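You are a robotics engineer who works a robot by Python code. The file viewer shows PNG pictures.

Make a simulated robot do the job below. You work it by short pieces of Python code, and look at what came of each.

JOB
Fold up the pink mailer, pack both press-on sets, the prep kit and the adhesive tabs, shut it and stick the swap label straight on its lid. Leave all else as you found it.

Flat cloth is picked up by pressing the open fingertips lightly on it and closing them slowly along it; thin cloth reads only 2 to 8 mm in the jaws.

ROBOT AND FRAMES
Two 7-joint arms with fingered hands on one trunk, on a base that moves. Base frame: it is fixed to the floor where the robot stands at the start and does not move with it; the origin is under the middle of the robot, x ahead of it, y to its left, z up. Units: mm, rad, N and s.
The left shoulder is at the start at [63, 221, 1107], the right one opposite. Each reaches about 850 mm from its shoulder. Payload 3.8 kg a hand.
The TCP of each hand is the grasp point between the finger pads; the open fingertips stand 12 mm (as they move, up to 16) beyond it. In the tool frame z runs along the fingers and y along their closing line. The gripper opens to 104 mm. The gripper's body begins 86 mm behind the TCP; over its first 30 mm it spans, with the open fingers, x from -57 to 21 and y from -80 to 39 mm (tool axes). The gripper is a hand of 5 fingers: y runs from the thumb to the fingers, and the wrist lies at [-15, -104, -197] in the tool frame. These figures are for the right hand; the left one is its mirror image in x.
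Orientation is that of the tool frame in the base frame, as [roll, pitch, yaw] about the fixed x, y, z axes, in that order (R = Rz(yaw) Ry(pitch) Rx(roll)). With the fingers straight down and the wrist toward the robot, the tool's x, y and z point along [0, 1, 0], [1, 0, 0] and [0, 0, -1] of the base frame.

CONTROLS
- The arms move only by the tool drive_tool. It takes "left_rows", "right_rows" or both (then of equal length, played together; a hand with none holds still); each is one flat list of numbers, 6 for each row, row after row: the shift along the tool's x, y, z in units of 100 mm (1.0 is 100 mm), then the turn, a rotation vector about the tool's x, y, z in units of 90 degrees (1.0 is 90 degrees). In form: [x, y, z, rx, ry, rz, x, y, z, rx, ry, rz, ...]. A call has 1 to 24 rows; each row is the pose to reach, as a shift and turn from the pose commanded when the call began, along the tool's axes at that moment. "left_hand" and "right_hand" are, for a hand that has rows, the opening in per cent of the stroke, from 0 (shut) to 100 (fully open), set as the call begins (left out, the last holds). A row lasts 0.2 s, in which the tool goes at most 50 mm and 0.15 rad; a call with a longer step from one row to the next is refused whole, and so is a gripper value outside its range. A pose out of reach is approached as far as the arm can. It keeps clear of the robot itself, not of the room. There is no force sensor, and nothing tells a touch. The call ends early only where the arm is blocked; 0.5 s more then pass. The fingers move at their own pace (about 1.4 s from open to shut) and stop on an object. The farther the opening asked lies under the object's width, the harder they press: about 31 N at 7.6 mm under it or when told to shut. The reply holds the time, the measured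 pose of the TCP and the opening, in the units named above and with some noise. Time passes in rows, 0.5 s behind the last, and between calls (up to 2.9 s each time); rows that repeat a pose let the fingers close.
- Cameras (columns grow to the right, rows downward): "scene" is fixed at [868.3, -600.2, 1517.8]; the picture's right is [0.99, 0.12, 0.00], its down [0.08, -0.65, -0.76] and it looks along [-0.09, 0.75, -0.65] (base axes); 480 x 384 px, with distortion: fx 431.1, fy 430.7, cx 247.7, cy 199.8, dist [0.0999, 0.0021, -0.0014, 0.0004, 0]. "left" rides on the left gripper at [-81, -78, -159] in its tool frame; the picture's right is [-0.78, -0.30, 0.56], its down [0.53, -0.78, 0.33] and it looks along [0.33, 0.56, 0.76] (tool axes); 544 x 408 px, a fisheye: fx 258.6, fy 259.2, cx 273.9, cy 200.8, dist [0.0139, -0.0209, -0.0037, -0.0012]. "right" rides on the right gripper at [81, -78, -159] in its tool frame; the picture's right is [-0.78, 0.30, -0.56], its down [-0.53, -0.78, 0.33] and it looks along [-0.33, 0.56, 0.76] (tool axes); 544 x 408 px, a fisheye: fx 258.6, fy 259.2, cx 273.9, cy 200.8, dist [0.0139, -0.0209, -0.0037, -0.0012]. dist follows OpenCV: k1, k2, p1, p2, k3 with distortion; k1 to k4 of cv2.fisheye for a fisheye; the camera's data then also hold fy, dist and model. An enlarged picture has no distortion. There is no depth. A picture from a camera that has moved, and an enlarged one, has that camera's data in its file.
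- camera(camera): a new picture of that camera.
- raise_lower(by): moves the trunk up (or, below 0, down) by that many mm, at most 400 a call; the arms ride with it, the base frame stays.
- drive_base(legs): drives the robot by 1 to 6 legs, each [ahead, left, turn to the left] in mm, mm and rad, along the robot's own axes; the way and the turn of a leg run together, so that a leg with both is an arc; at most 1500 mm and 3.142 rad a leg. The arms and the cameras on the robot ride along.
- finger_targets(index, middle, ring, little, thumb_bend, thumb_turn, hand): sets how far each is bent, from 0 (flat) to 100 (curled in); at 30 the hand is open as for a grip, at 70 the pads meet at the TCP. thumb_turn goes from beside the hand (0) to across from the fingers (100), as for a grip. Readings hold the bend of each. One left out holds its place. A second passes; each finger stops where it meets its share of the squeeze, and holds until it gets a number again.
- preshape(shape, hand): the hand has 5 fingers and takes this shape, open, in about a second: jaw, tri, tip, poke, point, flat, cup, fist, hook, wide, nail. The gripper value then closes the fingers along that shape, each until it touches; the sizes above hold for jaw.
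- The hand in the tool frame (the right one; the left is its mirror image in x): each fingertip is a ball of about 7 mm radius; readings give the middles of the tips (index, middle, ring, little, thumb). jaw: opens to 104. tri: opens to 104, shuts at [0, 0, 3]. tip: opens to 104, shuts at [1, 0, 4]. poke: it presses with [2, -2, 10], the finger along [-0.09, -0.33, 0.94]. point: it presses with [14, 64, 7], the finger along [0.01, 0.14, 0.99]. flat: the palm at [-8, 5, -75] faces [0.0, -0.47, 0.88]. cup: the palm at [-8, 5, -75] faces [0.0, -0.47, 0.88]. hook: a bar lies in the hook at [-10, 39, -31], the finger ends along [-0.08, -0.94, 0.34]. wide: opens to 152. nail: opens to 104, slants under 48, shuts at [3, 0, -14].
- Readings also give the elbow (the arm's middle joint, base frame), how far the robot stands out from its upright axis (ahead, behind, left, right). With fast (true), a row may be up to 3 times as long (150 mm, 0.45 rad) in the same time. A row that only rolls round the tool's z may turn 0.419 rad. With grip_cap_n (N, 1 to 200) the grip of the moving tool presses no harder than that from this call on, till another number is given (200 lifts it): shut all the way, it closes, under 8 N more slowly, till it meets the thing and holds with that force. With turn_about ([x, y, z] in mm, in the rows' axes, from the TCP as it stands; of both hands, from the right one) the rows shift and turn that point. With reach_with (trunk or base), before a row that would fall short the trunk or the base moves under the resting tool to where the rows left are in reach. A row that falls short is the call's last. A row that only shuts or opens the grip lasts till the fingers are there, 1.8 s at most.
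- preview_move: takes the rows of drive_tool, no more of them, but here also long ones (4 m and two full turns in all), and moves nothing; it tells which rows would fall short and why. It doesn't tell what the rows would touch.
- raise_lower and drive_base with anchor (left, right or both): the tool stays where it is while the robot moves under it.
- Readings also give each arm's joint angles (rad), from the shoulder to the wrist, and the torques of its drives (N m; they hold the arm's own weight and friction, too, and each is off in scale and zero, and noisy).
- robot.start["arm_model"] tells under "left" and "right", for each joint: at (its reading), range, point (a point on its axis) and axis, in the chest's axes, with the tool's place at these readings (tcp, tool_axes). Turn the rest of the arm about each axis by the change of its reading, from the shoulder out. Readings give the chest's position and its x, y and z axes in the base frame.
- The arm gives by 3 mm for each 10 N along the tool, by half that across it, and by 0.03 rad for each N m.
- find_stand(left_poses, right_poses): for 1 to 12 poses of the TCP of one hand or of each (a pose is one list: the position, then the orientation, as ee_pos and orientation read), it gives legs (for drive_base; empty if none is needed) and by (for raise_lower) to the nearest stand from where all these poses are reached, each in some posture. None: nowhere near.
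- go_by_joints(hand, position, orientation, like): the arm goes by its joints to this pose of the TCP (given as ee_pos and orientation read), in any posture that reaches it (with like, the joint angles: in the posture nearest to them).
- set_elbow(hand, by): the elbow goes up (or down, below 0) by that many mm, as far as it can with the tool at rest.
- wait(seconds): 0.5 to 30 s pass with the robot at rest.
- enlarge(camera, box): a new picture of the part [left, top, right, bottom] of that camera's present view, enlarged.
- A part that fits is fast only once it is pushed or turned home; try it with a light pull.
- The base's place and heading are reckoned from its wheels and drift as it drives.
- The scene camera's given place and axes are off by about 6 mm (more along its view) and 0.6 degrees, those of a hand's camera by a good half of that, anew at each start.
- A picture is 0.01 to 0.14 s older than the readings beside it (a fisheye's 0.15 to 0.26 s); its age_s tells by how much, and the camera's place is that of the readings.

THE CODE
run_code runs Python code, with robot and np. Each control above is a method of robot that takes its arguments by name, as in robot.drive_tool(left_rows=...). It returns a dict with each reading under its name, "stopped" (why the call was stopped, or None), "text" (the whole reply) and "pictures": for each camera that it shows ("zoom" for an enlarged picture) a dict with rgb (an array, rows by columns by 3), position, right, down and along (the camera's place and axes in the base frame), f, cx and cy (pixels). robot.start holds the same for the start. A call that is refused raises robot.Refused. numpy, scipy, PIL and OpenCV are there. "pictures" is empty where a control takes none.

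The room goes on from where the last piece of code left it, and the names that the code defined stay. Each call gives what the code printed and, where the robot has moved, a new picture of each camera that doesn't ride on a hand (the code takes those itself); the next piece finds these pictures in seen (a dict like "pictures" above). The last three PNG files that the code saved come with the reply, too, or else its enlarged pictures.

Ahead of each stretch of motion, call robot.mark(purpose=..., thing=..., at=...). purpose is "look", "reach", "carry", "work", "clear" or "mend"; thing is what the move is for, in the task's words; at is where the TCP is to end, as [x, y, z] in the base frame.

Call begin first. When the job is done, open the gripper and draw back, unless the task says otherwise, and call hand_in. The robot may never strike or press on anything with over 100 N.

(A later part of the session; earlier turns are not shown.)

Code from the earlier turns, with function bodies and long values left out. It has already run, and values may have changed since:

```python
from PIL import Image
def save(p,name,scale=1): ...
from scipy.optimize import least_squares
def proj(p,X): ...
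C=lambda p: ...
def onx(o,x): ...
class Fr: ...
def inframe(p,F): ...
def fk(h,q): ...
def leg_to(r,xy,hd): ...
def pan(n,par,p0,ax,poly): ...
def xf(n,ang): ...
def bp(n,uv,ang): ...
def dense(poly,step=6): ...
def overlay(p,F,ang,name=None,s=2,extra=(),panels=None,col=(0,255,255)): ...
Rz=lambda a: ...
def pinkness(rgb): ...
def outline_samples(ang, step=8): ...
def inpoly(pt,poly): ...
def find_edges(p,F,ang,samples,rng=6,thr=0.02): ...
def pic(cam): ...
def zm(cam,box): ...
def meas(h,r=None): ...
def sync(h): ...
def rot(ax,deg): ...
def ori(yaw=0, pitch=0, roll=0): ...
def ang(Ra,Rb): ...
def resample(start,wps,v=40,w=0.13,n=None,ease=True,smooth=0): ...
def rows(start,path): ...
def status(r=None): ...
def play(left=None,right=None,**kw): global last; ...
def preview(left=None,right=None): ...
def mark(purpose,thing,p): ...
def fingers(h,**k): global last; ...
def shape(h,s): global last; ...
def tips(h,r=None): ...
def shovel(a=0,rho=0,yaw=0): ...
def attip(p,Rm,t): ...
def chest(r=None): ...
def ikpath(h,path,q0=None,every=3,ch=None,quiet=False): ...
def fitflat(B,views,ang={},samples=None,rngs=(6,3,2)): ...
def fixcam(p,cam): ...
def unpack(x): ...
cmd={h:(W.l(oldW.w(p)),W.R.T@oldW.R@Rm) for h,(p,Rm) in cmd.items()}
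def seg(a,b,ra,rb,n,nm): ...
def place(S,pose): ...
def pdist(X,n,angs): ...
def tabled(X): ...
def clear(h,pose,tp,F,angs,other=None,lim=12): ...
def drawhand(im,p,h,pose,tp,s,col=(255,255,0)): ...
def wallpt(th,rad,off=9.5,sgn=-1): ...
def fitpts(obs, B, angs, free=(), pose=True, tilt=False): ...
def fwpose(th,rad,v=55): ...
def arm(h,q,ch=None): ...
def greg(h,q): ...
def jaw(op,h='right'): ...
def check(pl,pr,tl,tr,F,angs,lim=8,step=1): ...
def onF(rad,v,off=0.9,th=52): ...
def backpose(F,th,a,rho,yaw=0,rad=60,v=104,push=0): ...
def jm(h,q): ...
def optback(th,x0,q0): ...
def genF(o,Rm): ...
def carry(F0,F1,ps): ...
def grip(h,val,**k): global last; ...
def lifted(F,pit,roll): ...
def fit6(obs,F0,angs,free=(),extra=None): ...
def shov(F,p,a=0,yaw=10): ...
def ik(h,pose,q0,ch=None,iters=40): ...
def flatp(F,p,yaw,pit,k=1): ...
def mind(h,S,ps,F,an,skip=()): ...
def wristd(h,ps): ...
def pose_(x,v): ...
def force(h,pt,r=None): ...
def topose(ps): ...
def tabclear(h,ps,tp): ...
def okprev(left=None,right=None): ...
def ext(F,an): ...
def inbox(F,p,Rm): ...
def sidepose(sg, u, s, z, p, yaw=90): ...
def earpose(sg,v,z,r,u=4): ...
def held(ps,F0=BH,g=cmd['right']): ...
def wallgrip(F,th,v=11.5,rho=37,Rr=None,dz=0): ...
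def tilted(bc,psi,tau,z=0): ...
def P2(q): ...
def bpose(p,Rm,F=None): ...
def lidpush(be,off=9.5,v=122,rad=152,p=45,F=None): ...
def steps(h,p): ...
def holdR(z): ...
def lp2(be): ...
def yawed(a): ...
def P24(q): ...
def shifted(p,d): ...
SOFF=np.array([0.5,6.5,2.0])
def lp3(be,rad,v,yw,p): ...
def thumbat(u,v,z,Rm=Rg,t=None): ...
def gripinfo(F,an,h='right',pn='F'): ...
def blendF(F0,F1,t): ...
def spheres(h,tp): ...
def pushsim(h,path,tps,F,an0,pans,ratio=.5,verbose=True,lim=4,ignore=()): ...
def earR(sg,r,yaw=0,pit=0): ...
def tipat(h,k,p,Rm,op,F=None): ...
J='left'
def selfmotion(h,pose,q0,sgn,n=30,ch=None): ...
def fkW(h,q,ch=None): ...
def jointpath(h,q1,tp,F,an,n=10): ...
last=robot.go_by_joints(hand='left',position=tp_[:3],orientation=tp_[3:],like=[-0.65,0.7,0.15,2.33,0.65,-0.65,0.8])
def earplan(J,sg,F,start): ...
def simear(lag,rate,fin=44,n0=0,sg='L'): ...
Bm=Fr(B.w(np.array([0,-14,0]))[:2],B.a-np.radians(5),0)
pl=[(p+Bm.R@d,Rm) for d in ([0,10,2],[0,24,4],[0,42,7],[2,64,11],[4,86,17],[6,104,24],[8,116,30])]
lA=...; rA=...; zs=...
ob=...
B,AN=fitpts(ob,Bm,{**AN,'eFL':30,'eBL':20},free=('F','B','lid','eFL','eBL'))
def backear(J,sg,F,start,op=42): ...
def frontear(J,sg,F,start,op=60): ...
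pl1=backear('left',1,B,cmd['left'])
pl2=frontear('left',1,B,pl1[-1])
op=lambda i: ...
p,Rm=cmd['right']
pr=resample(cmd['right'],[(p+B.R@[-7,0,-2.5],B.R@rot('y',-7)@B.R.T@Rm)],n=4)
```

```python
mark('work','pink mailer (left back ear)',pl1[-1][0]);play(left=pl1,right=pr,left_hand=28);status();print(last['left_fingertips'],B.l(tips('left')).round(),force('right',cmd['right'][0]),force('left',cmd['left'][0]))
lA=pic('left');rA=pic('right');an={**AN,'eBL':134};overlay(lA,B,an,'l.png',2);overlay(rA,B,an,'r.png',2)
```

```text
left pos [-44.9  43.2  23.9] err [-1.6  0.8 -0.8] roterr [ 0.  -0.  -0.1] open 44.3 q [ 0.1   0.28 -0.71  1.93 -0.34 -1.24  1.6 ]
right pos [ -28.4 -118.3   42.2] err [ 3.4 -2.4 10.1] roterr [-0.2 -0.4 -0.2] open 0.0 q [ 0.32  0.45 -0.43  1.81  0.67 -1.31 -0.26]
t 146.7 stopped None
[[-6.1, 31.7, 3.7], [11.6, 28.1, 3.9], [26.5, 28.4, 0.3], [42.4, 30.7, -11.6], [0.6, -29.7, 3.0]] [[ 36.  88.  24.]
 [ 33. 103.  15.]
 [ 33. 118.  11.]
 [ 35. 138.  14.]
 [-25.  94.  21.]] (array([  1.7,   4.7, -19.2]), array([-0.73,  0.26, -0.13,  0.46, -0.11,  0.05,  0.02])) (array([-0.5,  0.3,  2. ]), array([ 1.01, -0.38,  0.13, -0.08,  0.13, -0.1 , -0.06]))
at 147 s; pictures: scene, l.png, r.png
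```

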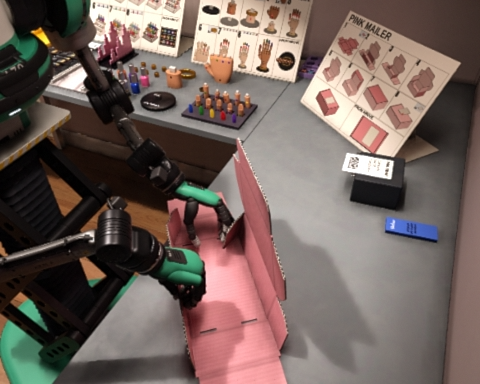

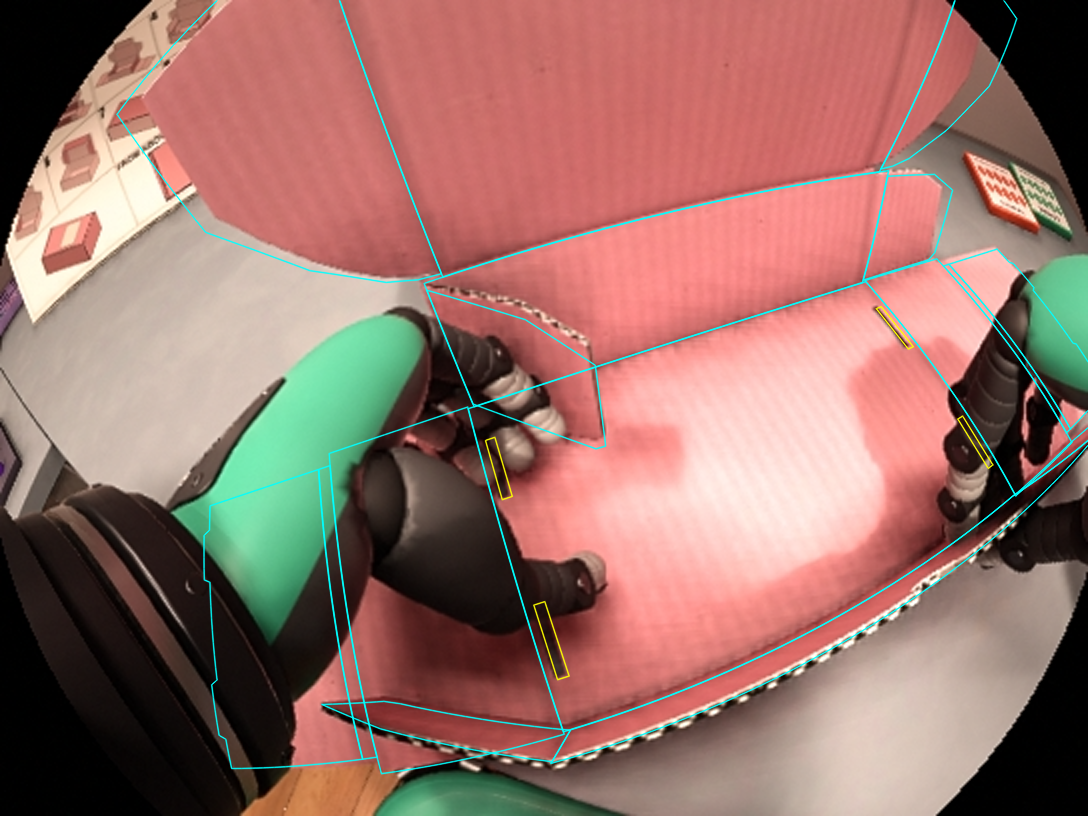

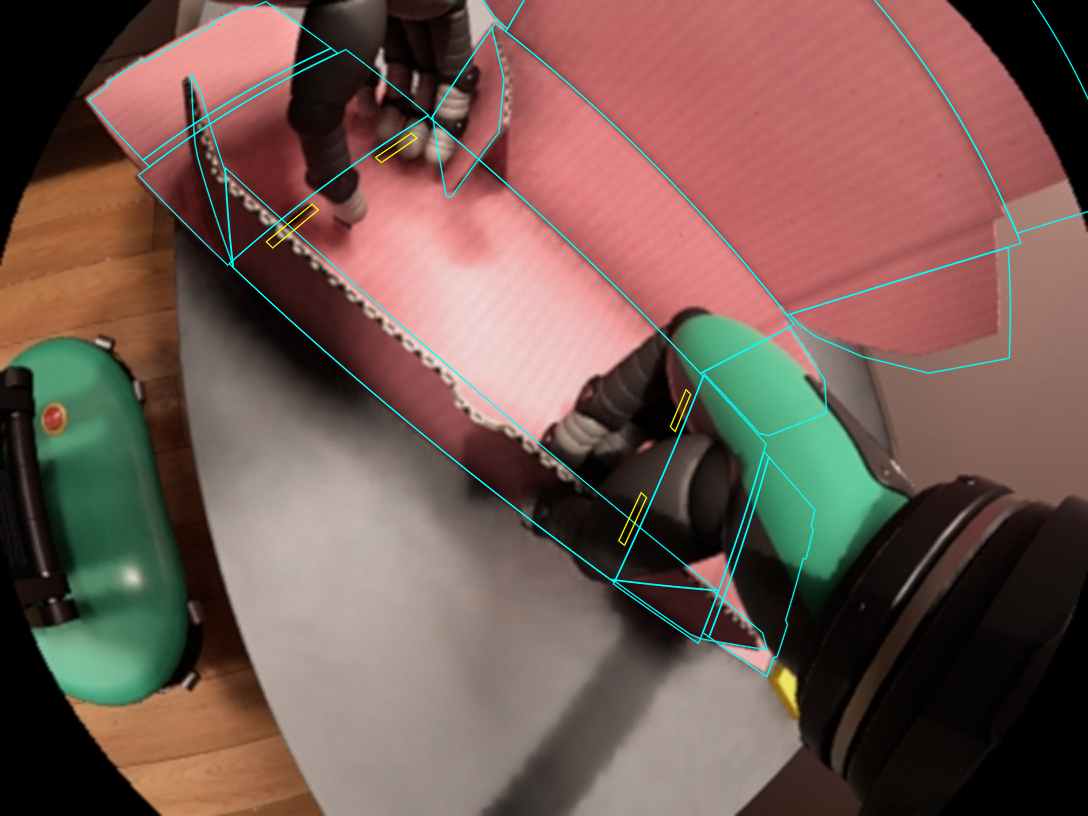

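```python
def frontear(J,sg,F,start,op=45):
    ta=lambda k,p,r,yw: tipat(J,k,[p[0],sg*p[1],p[2]],earR(sg,r,yw),op,F)
    w1=[ta(0,[36,112,25],25,0),ta(0,[38,155,28],22,0),ta(0,[32,200,32],20,3),ta(4,[-52,214,30],18,10),ta(4,[-78,203,24],17,16),ta(4,[-80,170,18],16,20)]
    w2=[ta(4,[-60,166,17],16,23),ta(4,[-44,155,18],16,26),ta(4,[-33,140,19],17,26),ta(4,[-28,122,20],20,17),ta(4,[-30,103,22],25,7),ta(4,[-35,85,23],28,2)]
    return resample(start,w1,v=26,smooth=1)+resample(w1[-1],w2,v=17,ease=False)
pl2=frontear('left',1,B,cmd['left']);print(len(pl2),steps(J,pl2))
pushsim(J,pl2,jaw(46,J),B,{**AN,'B':81,'eBL':70},('eFL','eBL'),lim=5)
S=spheres(J,jaw(46,J));print([round((pdist(B.l(place(S,p)),'eFL',AN)-S[:,3]).min()) for p in pl2[:11]])
```

```text
17 (np.float64(24.8), np.float64(0.12))
0 eFL 23(thu) eBL 74(mid) |  tab 9 oth 64   eBL/middle
1 eFL 23(thu) eBL 91(ind) |  tab 11 oth 76   eBL/index
2 eFL 23(thu) eBL 70(ind) |  tab 14 oth 90 
3 eFL 23(thu) eBL 70(ind) |  tab 17 oth 105 
4 eFL 23(thu) eBL 70(ind) |  tab 19 oth 115 
5 eFL 23(thu) eBL 70(ind) |  tab 19 oth 106 
6 eFL 23(thu) eBL 70(ind) |  tab 16 oth 88 
7 eFL 23(thu) eBL 70(ind) |  tab 12 oth 66 
8 eFL 23(thu) eBL 70(ind) |  tab 9 oth 49 
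9 eFL 23(thu) eBL 70(ind) |  tab 8 oth 54 
10 eFL 42(thu) eBL 70(ind) |  tab 8 oth 58 
11 eFL 61(thu) eBL 70(ind) |  tab 9 oth 61 
12 eFL 78(thu) eBL 70(ind) |  tab 9 oth 59 
13 eFL 93(thu) eBL 79(ind) |  tab 9 oth 55 
14 eFL 108(thu) eBL 101(ind) |  tab 9 oth 51 
15 eFL 123(thu) eBL 120(ind) |  tab 9 oth 48 
16 eFL 139(thu) eBL 132(ind) |  tab 9 oth 43 
[24, 18, 11, 8, 17, 19, 20, 20, 16, 0, -11]
at 147 s; pictures: none, as the robot has not moved
```

```python
if okprev(left=pl2):
    mark('work','pink mailer (left front ear)',pl2[-1][0]);play(left=pl2);status();print(B.l(tips('left')).round(),force('right',cmd['right'][0]))
    lA=pic('left');rA=pic('right');an={**AN,'eBL':134,'eFL':138};overlay(lA,B,an,'l.png',2);overlay(rA,B,an,'r.png',2)
```

```text
left pos [-48.6  30.9  26.9] err [-1.2 -1.1  0.7] roterr [ 0.1 -0.1 -0.2] open 41.7 q [ 0.12  0.27 -0.75  1.92 -0.38 -1.28  1.66]
right pos [ -28.5 -118.2   42.1] err [ 3.3 -2.3 10. ] roterr [-0.2 -0.4 -0.2] open 0.0 q [ 0.32  0.45 -0.43  1.81  0.67 -1.31 -0.26]
t 151.0 stopped None
[[ 22.  81.  26.]
 [ 22.  96.  18.]
 [ 22. 111.  14.]
 [ 23. 131.  17.]
 [-35.  84.  24.]] (array([  1.7,   4.3, -18.6]), array([-0.45,  0.23, -0.08,  0.28, -0.08,  0.03,  0.04]))
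at 151 s; pictures: scene, l.png, r.png
```

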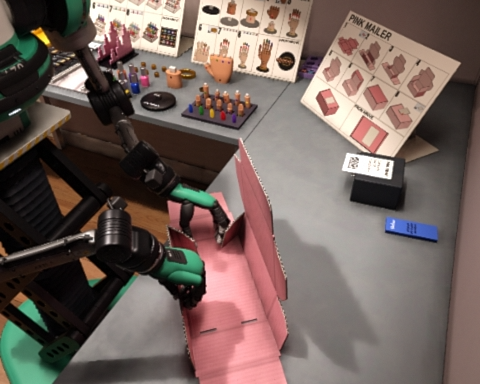

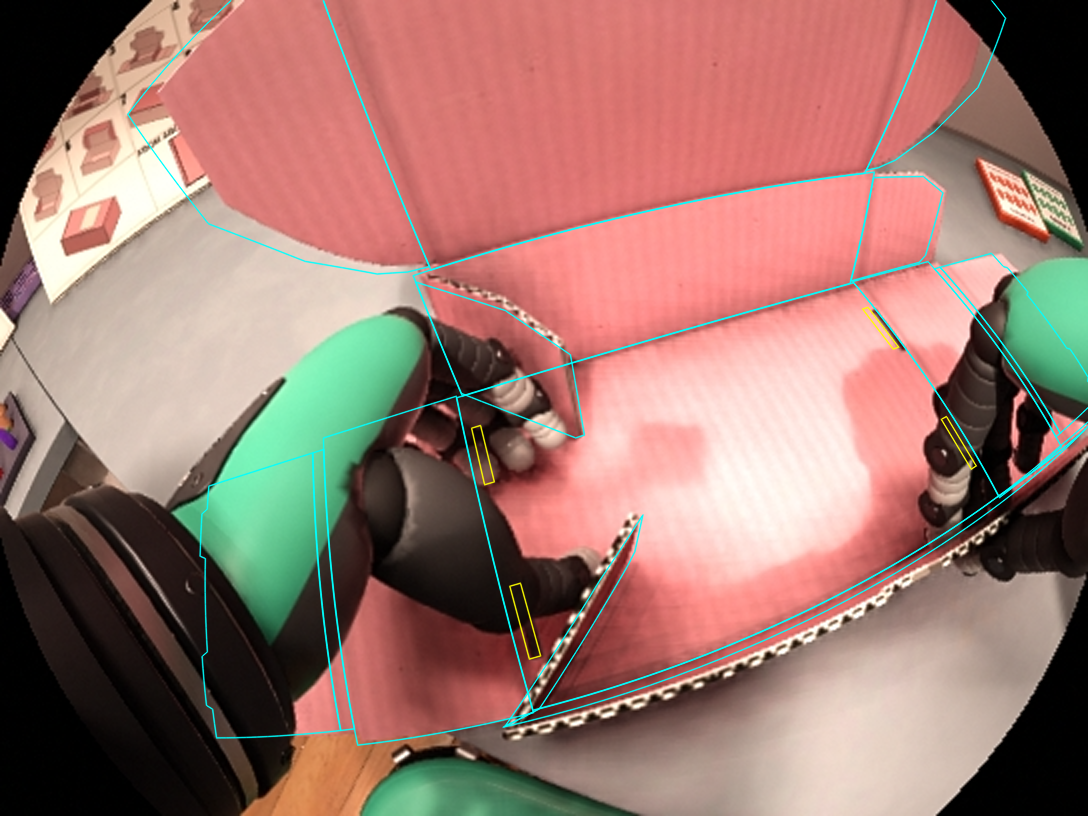

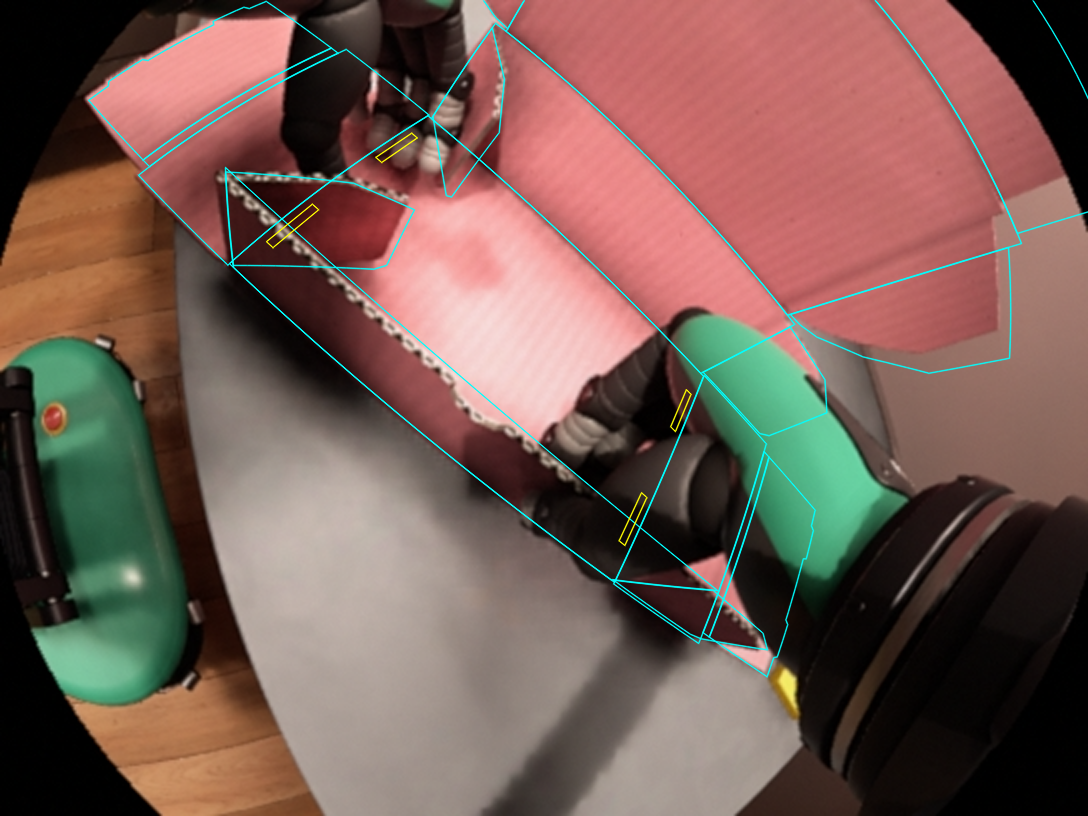

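```python
def sp(J,sg,F,u,s,z,p,op=58,k=4,yaw=90): return tipat(J,k,[u,sg*(118.5-s),z],ori(-sg*yaw,p),op,F)
def arcA(ph,rad,off=10):
    t=np.radians(ph);return -(rad*np.cos(t)+off*np.sin(t)),rad*np.sin(t)-off*np.cos(t)
def arcB(al,rad,off=10,c=(1.5,76)):
    t=np.radians(al);return c[0]+rad*np.sin(t)-off*np.cos(t),c[1]+rad*np.cos(t)+off*np.sin(t)
def toA(J,sg,F,start):
    w=[bpose([-6,sg*120,32],earR(sg,28,0),F),bpose([-10,sg*175,52],earR(sg,32,-12),F),sp(J,sg,F,-45,-160,45,45,yaw=62),sp(J,sg,F,-52,-188,2,66,yaw=86),sp(J,sg,F,-52,-176,-22,70),sp(J,sg,F,-52,-139,-22,70)]
    return resample(start,w,v=30,w=.135,smooth=1)
pl3=toA('left',1,B,cmd['left']);print(len(pl3),steps(J,pl3))
AN.update(F=85,B=80,eFL=70,eBL=70)
check(pl3,None,jaw(58,J),last['right_fingertips'],B,AN,lim=-99);
for i,p in enumerate(pl3):
    d=mind(J,spheres(J,jaw(58,J)),p,B,AN);print(i,{k:round(v) for k,v in d.items() if v<14},tabclear(J,p,jaw(58,J)))
plA=[sp(J,1,B,-52,*arcA(ph,137,off),p) for ph,off,p in ((3,16,70),(9,14,69),(17,12,68),(26,11,66),(36,10,64),(46,10,62),(56,10,60),(66,10,57),(75,10,55),(83,10,53),(90,10,52))]
plB=[sp(J,1,B,-50,*arcB(al,r_),p) for al,r_,p in ((12,60,51),(24,59,50),(36,58,49))]
print(okprev(left=pl3),okprev(left=pl3[-1:]+plA+plB));ikpath(J,pl3+plA+plB,every=4)
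```

```text
20 (np.float64(26.5), np.float64(0.124))
0 {'base': 13, 'eFL': -10, 'eBL': -9, 'oL': 10, 'table': 12} (12, 327)
1 {'eFL': -9, 'eBL': -9} (18, 310)
2 {'eBL': -4} (26, 291)
3 {'eBL': 10} (33, 277)
4 {} (41, 273)
5 {} (41, 271)
6 {} (43, 270)
7 {} (45, 269)
8 {} (48, 259)
9 {} (52, 246)
10 {} (56, 232)
11 {} (60, 217)
12 {} (62, 196)
13 {} (62, 163)
14 {} (62, 131)
15 {} (64, 101)
16 {} (65, 76)
17 {'iL': 13} (60, 69)
18 {'iL': 11} (49, 82)
19 {'iL': 9} (39, 96)
True True
0 [ 0.09  0.32 -0.73  1.98 -0.35 -1.27  1.64] err 0.0 0.0 elbow [-440.  295.  157.] wrist [-206.   67.  197.]
4 [-0.16  0.75 -0.6   2.27 -0.19 -0.92  1.55] err 0.0 0.0 elbow [-496.  408.  215.] wrist [-267.  171.  203.]
8 [-0.44  0.9  -0.5   2.31 -0.77 -0.58  1.66] err 0.0 0.0 elbow [-541.  440.  257.] wrist [-323.  209.  171.]
12 [-0.63  1.05 -0.42  2.22 -1.83 -0.5   2.36] err 0.0 0.0 elbow [-551.  468.  302.] wrist [-358.  262.  132.]
16 [ 0.26  1.19 -1.45  1.72 -2.37 -1.16  3.  ] err 0.9 1.3 elbow [-442.  482.  308.] wrist [-341.  344.   27.]
20 [ 0.83  0.96 -2.13  1.55 -2.15 -1.39  2.96] err 0.0 0.0 elbow [-352.  448.  295.] wrist [-299.  319.   -3.]
24 [ 1.05  1.2  -2.14  1.96 -2.12 -1.05  2.93] err 0.0 0.0 elbow [-375.  487.  357.] wrist [-285.  301.  100.]
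28 [ 1.15  1.2  -1.95  2.18 -1.8  -0.61  2.75] err 0.0 0.0 elbow [-361.  485.  370.] wrist [-239.  238.  190.]
32 [ 1.07  1.02 -1.73  2.11 -1.42 -0.41  2.45] err 0.0 0.0 elbow [-325.  458.  343.] wrist [-198.  184.  212.]
33 [ 1.05  0.98 -1.69  2.08 -1.36 -0.38  2.38] err 0.0 0.0 elbow [-319.  450.  335.] wrist [-190.  174.  210.]
at 151 s; pictures: scene
```

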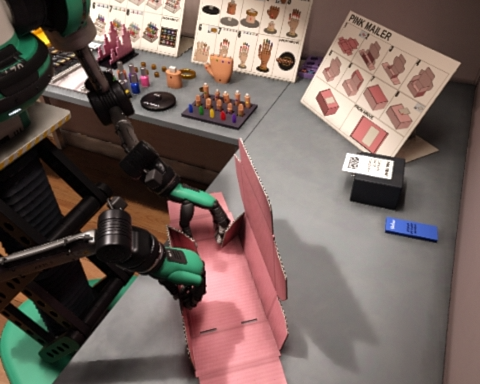

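```python
pl3=resample(cmd['left'],[bpose([-6,120,32],earR(1,28,0)),bpose([-12,185,62],earR(1,32,-10))],v=30,smooth=1)
qa,_=ikpath(J,pl3,quiet=True);print(qa.round(2))
preA=sp(J,1,B,-52,-182,28,66)
def phaseCD(J,sg,F):
    C=[sp(J,sg,F,u,s,z,p) for u,s,z,p in ((-40,30,106,44),(-30,8,106,46),(-20,-9,92,48),(-14,-12,76,48),(-12,-10.5,62,46))]
    D=[sp(J,sg,F,-12,-10.5,z,p) for z,p in ((56,36),(50,26),(45,16),(40,6),(36,-2))]
    return C,D
C_,D_=phaseCD(J,1,B)
for like in ([-.4,.4,0,1.9,-.3,.8,.6],[-.3,.6,-.3,1.9,-.4,.7,.9]):
    q1,e,ea,pts=ik(J,preA,like);print('preA',q1.round(2),e)
    ikpath(J,[sp(J,1,B,-52,-176,-22,70)]+plA+plB+C_+D_,q0=q1,every=4)
_l=last;last={**last,'left_joint angles':qa};jointpath(J,q1,jaw(58,J),B,AN);last=_l
```

```text
[-0.13  0.7  -0.57  2.29 -0.09 -1.06  1.58]
preA [-0.6   0.65 -0.08  1.77 -0.34  1.03  0.74] 2.4116620165382783e-13
0 [-0.44  0.55 -0.18  1.49 -0.35  1.22  0.66] err 0.0 0.0 elbow [-566.  368.  204.] wrist [-322.  350.  -16.]
4 [-0.5   0.64 -0.17  1.86 -0.37  0.87  0.77] err 0.0 0.0 elbow [-574.  390.  223.] wrist [-293.  311.   71.]
8 [-0.33  0.83 -0.32  2.16 -0.46  0.37  1.01] err 0.0 0.0 elbow [-523.  431.  240.] wrist [-252.  255.  174.]
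12 [ 0.2   0.91 -0.79  2.14 -0.51  0.04  1.23] err 0.0 0.0 elbow [-423.  440.  249.] wrist [-206.  195.  211.]
16 [ 0.37  0.93 -0.94  2.04 -0.5   0.02  1.27] err 0.0 0.0 elbow [-396.  442.  260.] wrist [-183.  198.  197.]
20 [ 0.65  0.98 -1.27  1.94 -0.52 -0.03  1.42] err 0.0 0.0 elbow [-362.  450.  291.] wrist [-168.  209.  179.]
24 [ 1.83  0.42 -2.44  1.8   0.8  -0.26  1.06] err 0.0 0.0 elbow [-199.  327.  475.] wrist [-102.  118.  239.]
preA [-0.6   0.66 -0.09  1.77 -0.32  1.03  0.72] 2.6812987050722663e-13
0 [-0.44  0.56 -0.2   1.49 -0.34  1.21  0.65] err 0.0 0.0 elbow [-565.  371.  205.] wrist [-322.  350.  -16.]
4 [-0.5   0.65 -0.18  1.86 -0.36  0.87  0.76] err 0.0 0.0 elbow [-572.  393.  224.] wrist [-293.  311.   71.]
8 [-0.32  0.84 -0.33  2.16 -0.43  0.37  0.99] err 0.0 0.0 elbow [-521.  432.  242.] wrist [-252.  255.  174.]
12 [ 0.21  0.91 -0.79  2.14 -0.48  0.04  1.2 ] err 0.0 0.0 elbow [-423.  440.  249.] wrist [-206.  195.  211.]
16 [ 0.37  0.93 -0.95  2.04 -0.47  0.02  1.25] err 0.0 0.0 elbow [-396.  442.  260.] wrist [-183.  198.  197.]
20 [ 0.65  0.98 -1.27  1.94 -0.49 -0.03  1.39] err 0.0 0.0 elbow [-362.  450.  291.] wrist [-168.  209.  179.]
24 [ 1.82  0.43 -2.43  1.8   0.82 -0.27  1.03] err 0.0 0.0 elbow [-199.  329.  472.] wrist [-102.  118.  239.]
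0.0 [-111.  106.   62.] elb [-491.  397.  205.] wr [-257.  165.  221.] (43, 272) eBL/index:23 eBL/middle:37 eFL/index:39
0.1 [-98. 104.  60.] elb [-501.  397.  206.] wr [-254.  179.  202.] (43, 271) eBL/index:13 eBL/middle:27 dL/index:39 dL/middle:39 eFL/index:39
0.2 [-90. 105.  58.] elb [-511.  397.  208.] wr [-252.  195.  183.] (41, 269) eBL/index:7 eBL/middle:21 dL/middle:28 dL/index:33 eFL/thumb:36 eBL/ring:37 oL/thumb:39
0.3 [-86. 107.  58.] elb [-522.  397.  210.] wr [-253.  211.  163.] (36, 254) eBL/index:5 eBL/middle:18 dL/middle:23 dL/index:32 dL/ring:34 eBL/ring:34 oL/thumb:34 sL/thumb:35 eFL/thumb:36 table/thumb:36 iL/thumb:37
0.4 [-87. 111.  58.] elb [-532.  397.  212.] wr [-257.  229.  144.] (32, 231) eBL/index:8 eBL/middle:19 dL/middle:24 oL/thumb:30 sL/thumb:30 iL/thumb:31 dL/ring:32 table/thumb:32 eBL/ring:34 dL/index:36
0.5 [-94. 117.  58.] elb [-542.  397.  215.] wr [-262.  248.  126.] (28, 205) eBL/index:15 eBL/middle:23 iL/thumb:26 sL/thumb:26 oL/thumb:27 table/thumb:28 dL/middle:30 dL/ring:35 eBL/ring:37
0.6 [-106.  124.   58.] elb [-552.  397.  219.] wr [-270.  268.  108.] (25, 179) iL/thumb:23 table/thumb:25 sL/thumb:26 eBL/index:27 oL/thumb:29 eBL/middle:32
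0.7 [-123.  132.   59.] elb [-562.  397.  223.] wr [-280.  288.   91.] (23, 152) iL/thumb:20 table/thumb:23 sL/thumb:34 oL/thumb:39
0.8 [-146.  142.   60.] elb [-571.  398.  227.] wr [-293.  310.   76.] (29, 126) iL/thumb:19 table/thumb:29
0.9 [-173.  153.   61.] elb [-581.  398.  232.] wr [-307.  332.   61.] (46, 100) iL/thumb:19
1.0 [-205.  166.   64.] elb [-590.  398.  238.] wr [-325.  354.   48.] (71, 74) iL/thumb:30
at 151 s; pictures: none, as the robot has not moved
```

```python
pl3=resample(cmd['left'],[bpose([-6,120,32],earR(1,28,0)),bpose([-12,175,50],earR(1,32,-8)),bpose([-22,232,72],earR(1,34,-20))],v=34,smooth=1)
if okprev(left=pl3):
    mark('reach','pink mailer (left side flap)',preA[0]);play(left=pl3,left_hand=38);status()
    q1,e,ea,pts=ik(J,preA,[-.5,.55,-.1,1.8,-.3,.9,.7]);jointpath(J,q1,last['left_fingertips'],B,AN,6);print(last['left_fingertips'],q1)
    lA=pic('left');overlay(lA,B,AN,'l.png',2)
```

```text
left pos [-147.   140.    72.5] err [0.1 1.8 0.5] roterr [-0.1 -0.4 -0. ] open 57.9 q [-0.3   1.04 -0.42  2.4   0.07 -0.78  1.63]
right pos [ -28.5 -118.2   42.1] err [ 3.3 -2.3 10. ] roterr [-0.2 -0.4 -0.2] open 0.0 q [ 0.32  0.45 -0.43  1.81  0.67 -1.31 -0.26]
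t 152.7 stopped None
0.0 [-148.  140.   74.] elb [-504.  468.  283.] wr [-283.  229.  228.] (54, 242) 
0.2 [-127.  133.   76.] elb [-516.  458.  272.] wr [-274.  246.  200.] (61, 246) 
0.3 [-117.  132.   78.] elb [-530.  448.  262.] wr [-271.  266.  170.] (55, 218) 
0.5 [-120.  136.   77.] elb [-544.  436.  254.] wr [-273.  287.  140.] (48, 182) 
0.7 [-136.  144.   75.] elb [-559.  425.  247.] wr [-283.  309.  109.] (43, 145) iL/thumb:37
0.8 [-165.  154.   70.] elb [-574.  412.  242.] wr [-300.  332.   78.] (48, 108) iL/thumb:28
1.0 [-205.  166.   64.] elb [-590.  399.  239.] wr [-325.  354.   48.] (72, 74) iL/thumb:31
[[-5.8, 36.5, 3.7], [10.9, 36.1, 4.1], [27.1, 36.7, -0.6], [43.2, 39.4, -11.5], [0.5, -37.5, 2.9]] [-0.59910453  0.66873807 -0.09747676  1.77359179 -0.31614583  1.02929125
  0.71734465]
at 153 s; pictures: scene, l.png
```

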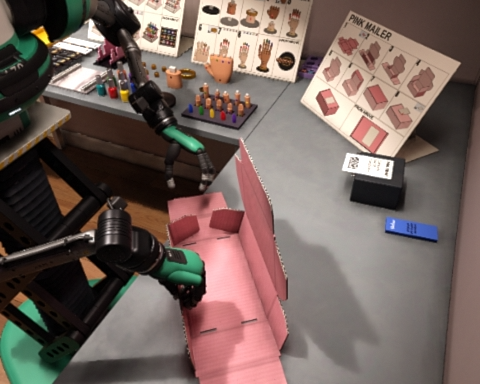

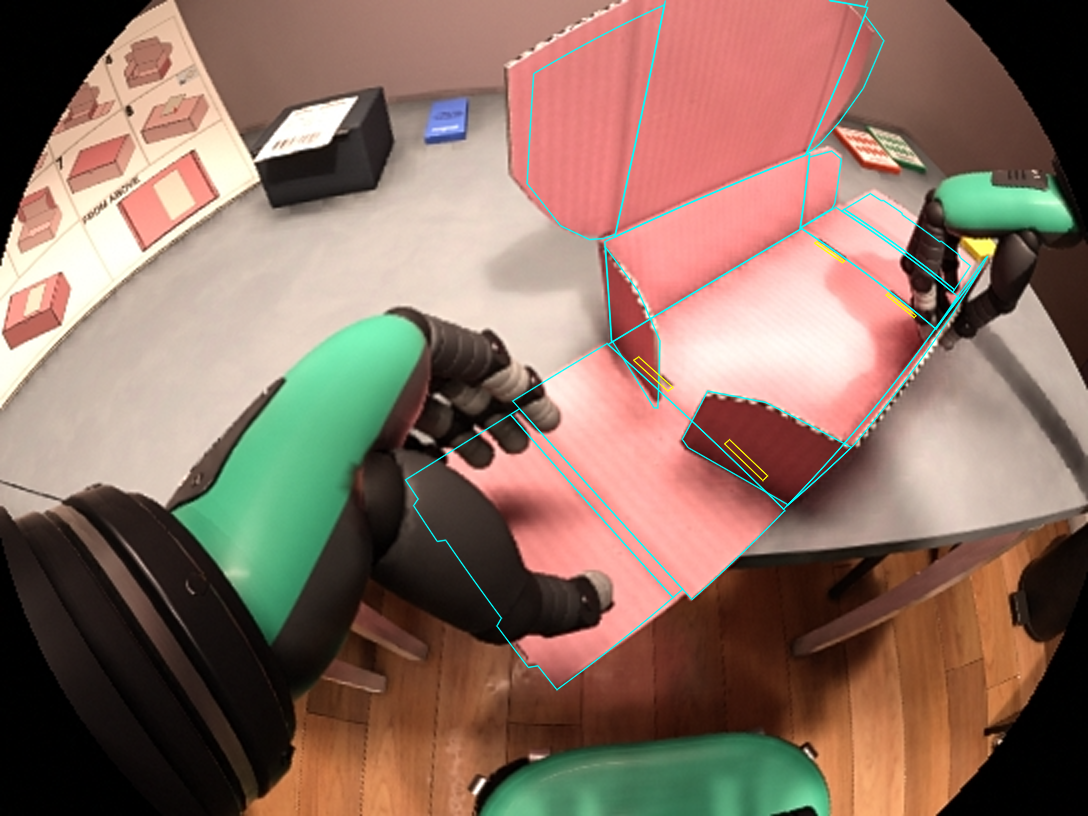

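```python
AN.update(B=78.5,lid=14)
tp_=topose(preA);last=robot.go_by_joints(hand='left',position=tp_[:3],orientation=tp_[3:],like=[float(a) for a in q1]);cmd['left']=preA;status()
und=resample(preA,[sp(J,1,B,-52,-180,-16,70),sp(J,1,B,-52,-168,-23,70),sp(J,1,B,-52,-139,-22,70)],v=26,smooth=1)
pl=und+plA;p,Rm=cmd['right'];pr=resample(cmd['right'],[(p+B.R@[3.5,0,-.5],B.R@rot('y',3.5)@B.R.T@Rm)],n=3)
print(len(pl),steps(J,pl))
if okprev(pl,pr):
    mark('work','pink mailer (left side wall)',pl[-1][0]);play(left=pl,right=pr);status();print(B.l(tips('left')).round(),force('right',cmd['right'][0]),force('left',tips('left')[4]))
    lA=pic('left');rA=pic('right');an={**AN,'F':88,'eBL':90,'eFL':90,'oL':90};overlay(lA,B,an,'l.png',2);overlay(rA,B,an,'r.png',2);zs=shifted(zm('scene',[140,140,300,290]),SOFF);overlay(zs,B,an,'c.png',2)
```

```text
left pos [-205.5  167.8   63.1] err [-0.4  1.9 -0.5] roterr [ 0.1  0.2 -0.1] open 57.9 q [-0.61  0.7  -0.11  1.78 -0.28  1.02  0.7 ]
right pos [ -28.6 -118.1   42. ] err [ 3.2 -2.2  9.9] roterr [-0.2 -0.4 -0.2] open 0.0 q [ 0.32  0.45 -0.43  1.81  0.67 -1.31 -0.26]
t 155.4 stopped None
15 (np.float64(25.1), np.float64(0.052))
left pos [-98.4  20.5 169.1] err [0.3 0.1 0.5] roterr [ 0.  -0.2  0.1] open 57.7 q [ 0.09  0.91 -0.69  2.17 -0.45  0.08  1.13]
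right pos [ -25.2 -113.1   42.3] err [ 3.7  0.8 10.7] roterr [ 0.1 -0.5 -0.3] open 0.0 q [ 0.37  0.42 -0.45  1.76  0.66 -1.36 -0.24]
t 159.6 stopped None
[[-58.  83. 196.]
 [-41.  83. 195.]
 [-25.  86. 199.]
 [-10.  94. 208.]
 [-52. 129. 138.]] (array([  1.1,   1.2, -17.2]), array([-0.55,  0.32, -0.13,  0.38, -0.04,  0.05, -0.03])) (array([-1.1,  2.6,  1.8]), array([ 0.71,  0.39, -0.17, -0.27,  0.11,  0.19, -0.08]))
at 160 s; pictures: scene, l.png, r.png, c.png
```

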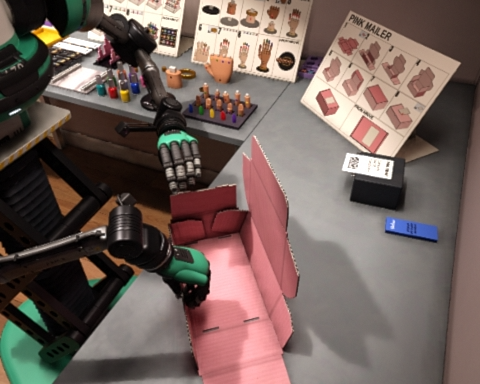

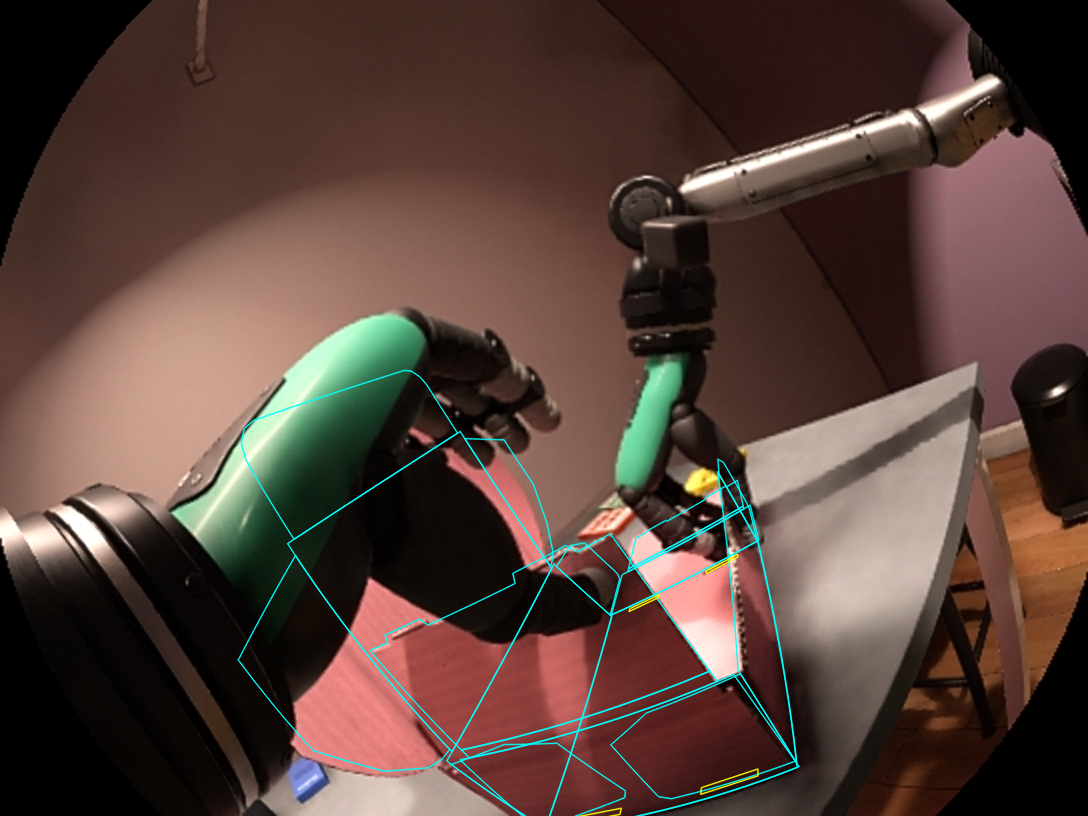

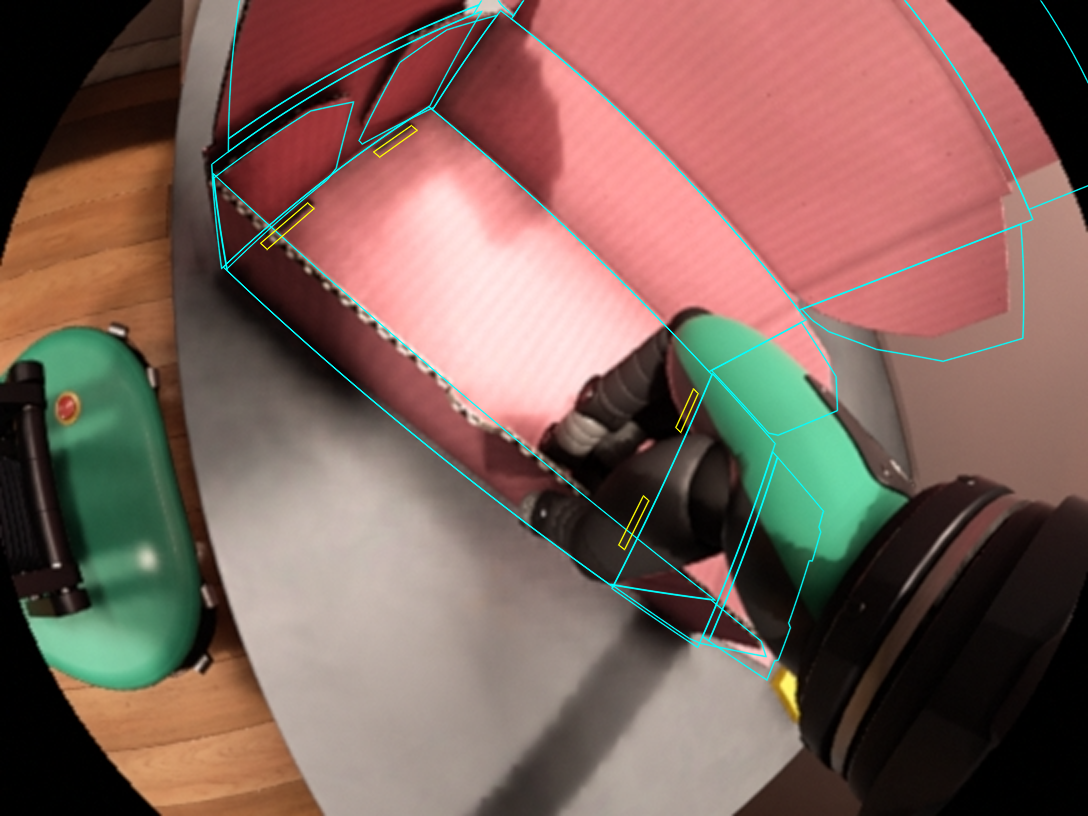

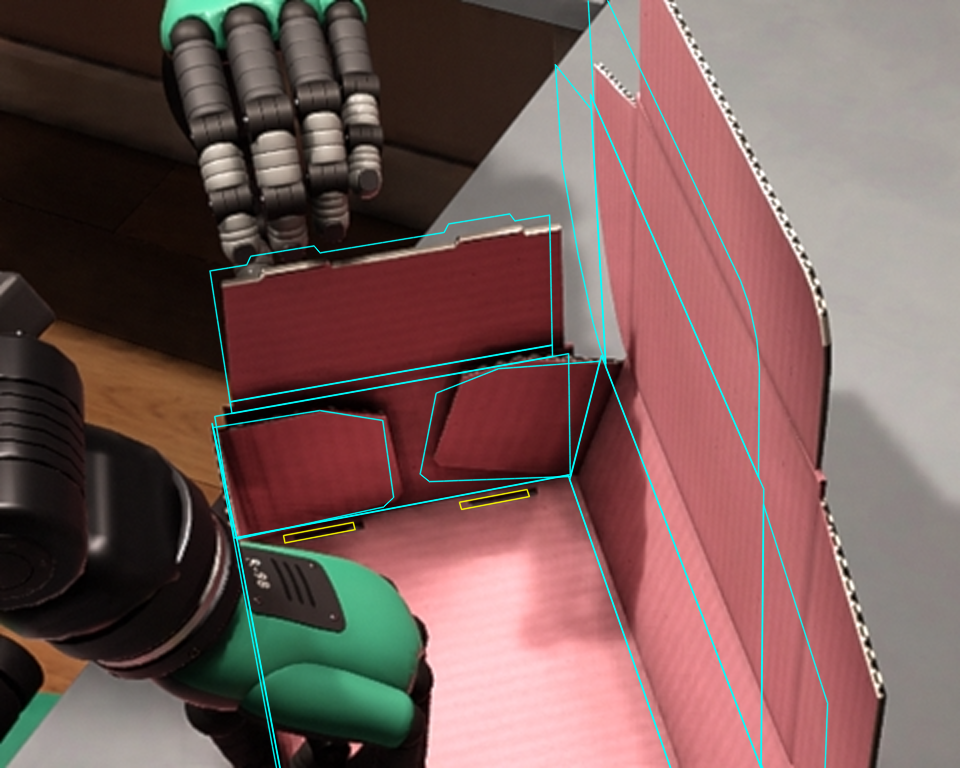

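```python
OP=36
def phaseB(J,sg,F): return [sp(J,sg,F,u,*arcB(al,r_),p,op) for u,al,r_,p,op in ((-52,6,60,52,46),(-51,16,60,51,OP),(-50,29,59,50,OP),(-48,43,58,48,OP),(-46,57,57,46,OP),(-44,71,56,44,OP),(-42,84,55,42,OP),(-40,95,55,41,OP),(-40,102,54,40,OP))]
pl=phaseB(J,1,B);AN.update(F=88,B=72,eFL=90,eBL=90,oL=90)
for p,al in zip(pl,(6,16,29,43,57,71,84,95,102)): print(al,clear(J,p,jaw(OP,J),B,{**AN,'sL':al/2,'iL':al/2},('right',meas('right'),last['right_fingertips']),12))
if okprev(left=pl):
    mark('work','pink mailer (left inner flap)',pl[-1][0]);play(left=pl,left_hand=24);status();print(B.l(tips('left')).round(),force('right',cmd['right'][0]),force('left',tips('left')[4]))
    lA=pic('left');rA=pic('right');an={**AN,'sL':50,'iL':50};overlay(lA,B,an,'l.png',2);overlay(rA,B,an,'r.png',2);zs=shifted(zm('scene',[140,140,300,290]),SOFF);overlay(zs,B,an,'c.png',2)
```

```text
6 iL/thumb:-4
16 iL/thumb:-2
29 iL/thumb:-2
43 iL/thumb:-2
57 iL/thumb:-2
71 iL/thumb:-2 OTHER palm/middle:44
84 iL/thumb:-2 OTHER index/middle:36
95 iL/thumb:-2 OTHER index/middle:32
102 iL/thumb:-3 OTHER index/middle:32
left pos [-51.6 -27.8 100.6] err [-0.7 -3.7  6.6] roterr [0.3 0.  0.1] open 33.0 q [ 0.67  0.81 -1.26  1.92 -0.32 -0.13  1.18]
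right pos [ -25.4 -114.9   42.4] err [ 3.6 -1.1 10.8] roterr [ 0.4 -0.6 -0.4] open 0.0 q [ 0.37  0.42 -0.45  1.76  0.66 -1.36 -0.24]
t 161.9 stopped None
[[-49.  20. 113.]
 [-31.  20. 114.]
 [-16.  21. 117.]
 [ -0.  28. 128.]
 [-45.  56.  86.]] (array([  0.7,   0.5, -17. ]), array([-0.68,  0.1 , -0.25,  0.59, -0.1 ,  0.04, -0.07])) (array([  0.7,   5.3, -10.1]), array([ 0.  ,  0.24,  0.48, -1.27,  0.18,  0.59, -0.03]))
at 162 s; pictures: scene, l.png, r.png, c.png
```

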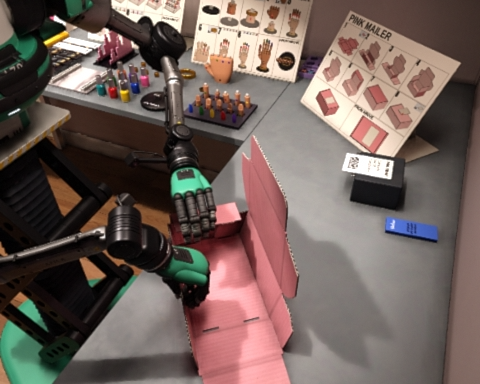

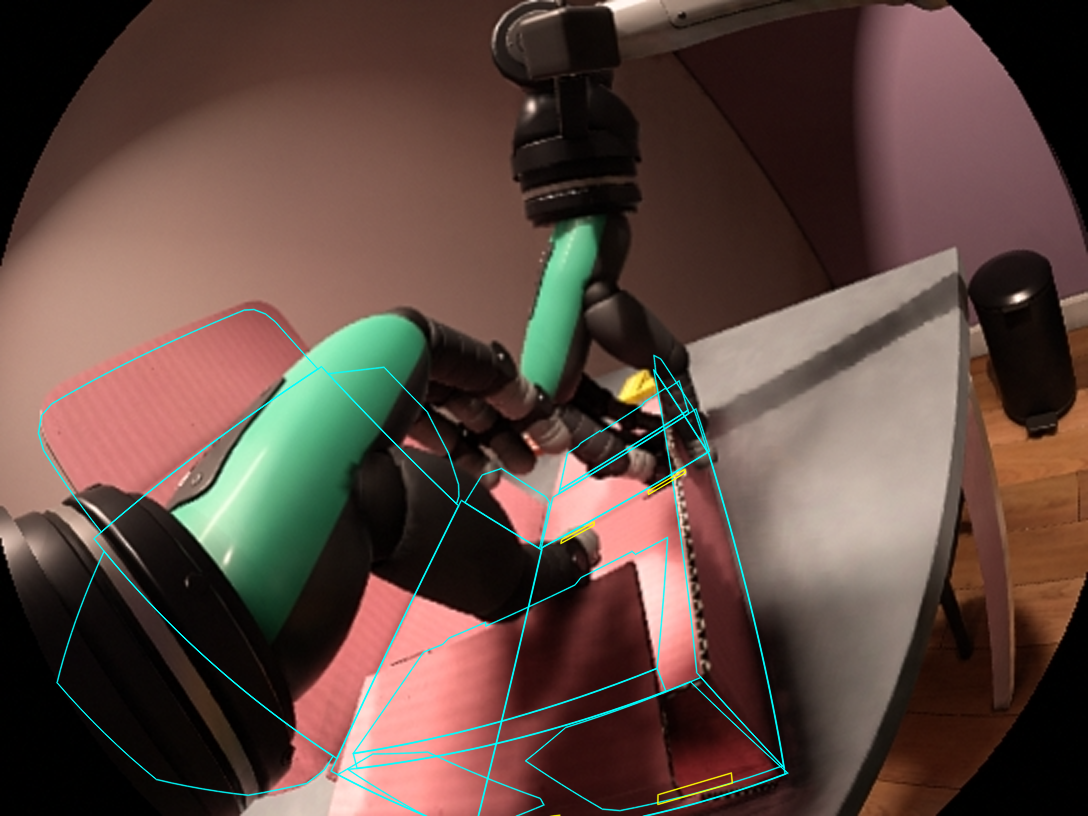

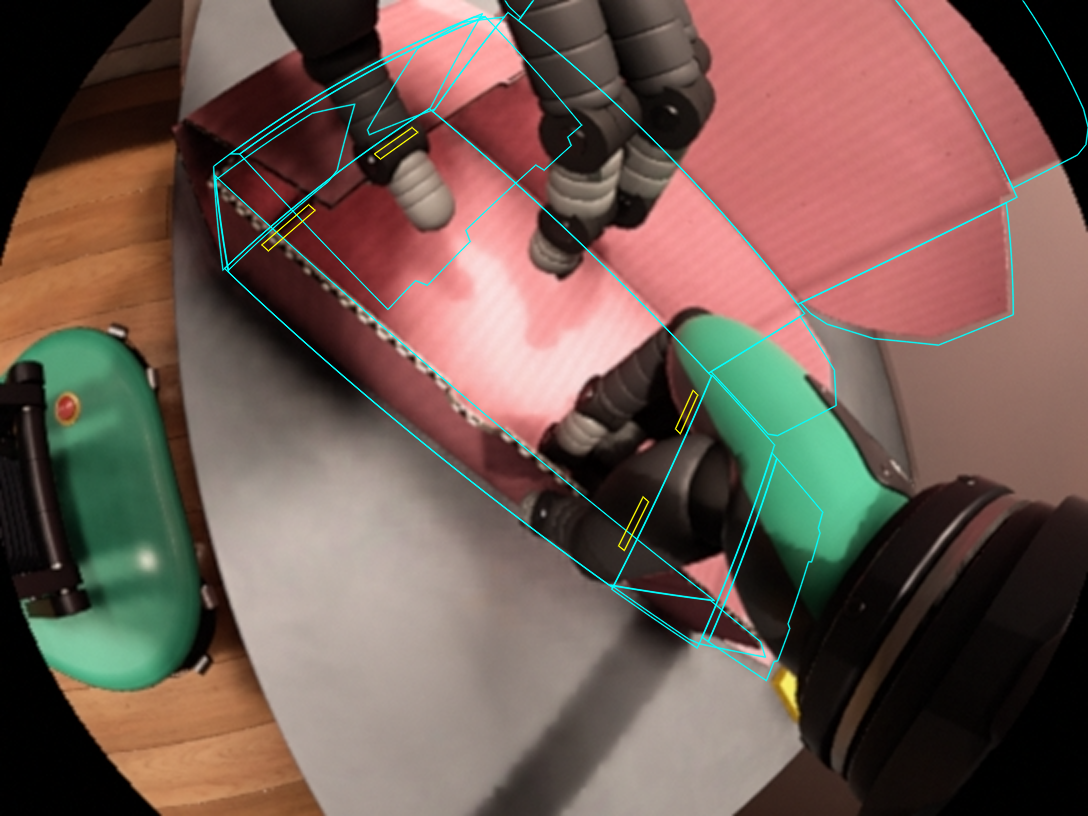

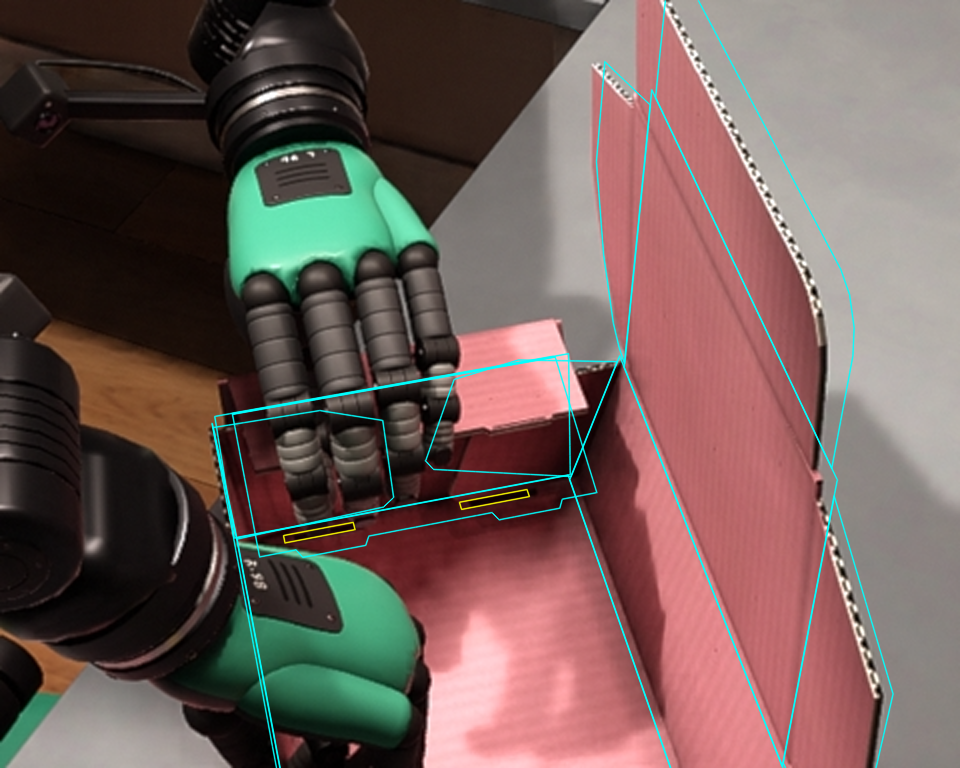

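```python
ob=[(zs,'oL',(75.5,192.4),P2((562,322))),(zs,'oL',(-75.5,192.4),P2((219,381))),(zs,'iL',(68.4,270),P2((588,411))),(zs,'iL',(-68.4,270),P2((254,470))),(rA,'iL',(-68.4,270),P2((331,207))),(rA,'oL',(-75.5,192.4),P2((174,130))),(lA,'iL',(-68.4,270),P2((635,562))),(lA,'iL',(68.4,270),P2((368,677))),(zs,'B',(148.3,113),P2((622,361))),(zs,'lid',(292.3,108),P2((636,103))),(zs,'lid',(292.3,-108),P2((822,478))),(lA,'F',(-147.5,115.7),P2((708,676))),(rA,'F',(-147.5,115.7),P2((211,183)))]
def fitang(obs,F,angs,free,tie=None):
    def un(x):
        a=dict(angs);a.update({k:float(v) for k,v in zip(free,x)})
        if tie: a[tie[0]]=a[tie[1]]
        return a
    def rf(x):
        a=un(x);o=[]
        for p,n,uv,q in obs:
            X=F.w(bp(n,uv,a));o+=list((proj(p,X)[0]-q)*np.linalg.norm(X-p['position'])/p['f'])
        return o
    so=least_squares(rf,[angs.get(k,0) for k in free]);a=un(so.x);print({k:round(a[k],1) for k in free},np.linalg.norm(np.reshape(so.fun,(-1,2)),axis=1).round(1));return a
A1=fitang(ob,B,{**AN,'oL':60,'sL':50,'iL':50},('oL','sL','iL','B','lid','F'))
print(bp('iL',[[0,199],[0,270]],A1).round(1))
overlay(zs,B,A1,'c.png',2);im=overlay(rA,B,A1,None,2);drawhand(im,rA,'left',meas('left'),last['left_fingertips'],2);Image.fromarray(im).save('r.png')
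```

```text
{'oL': 70.5, 'sL': 9.1, 'iL': 93.1, 'B': 70.8, 'lid': 18.1, 'F': 86.0} [3.3 4.9 4.6 4.4 2.9 2.2 2.6 2.5 1.1 4.3 1.8 2.1 1.3]
[[  0.  144.4  76.1]
 [  0.   74.   85.2]]
at 162 s; pictures: c.png, r.png
```

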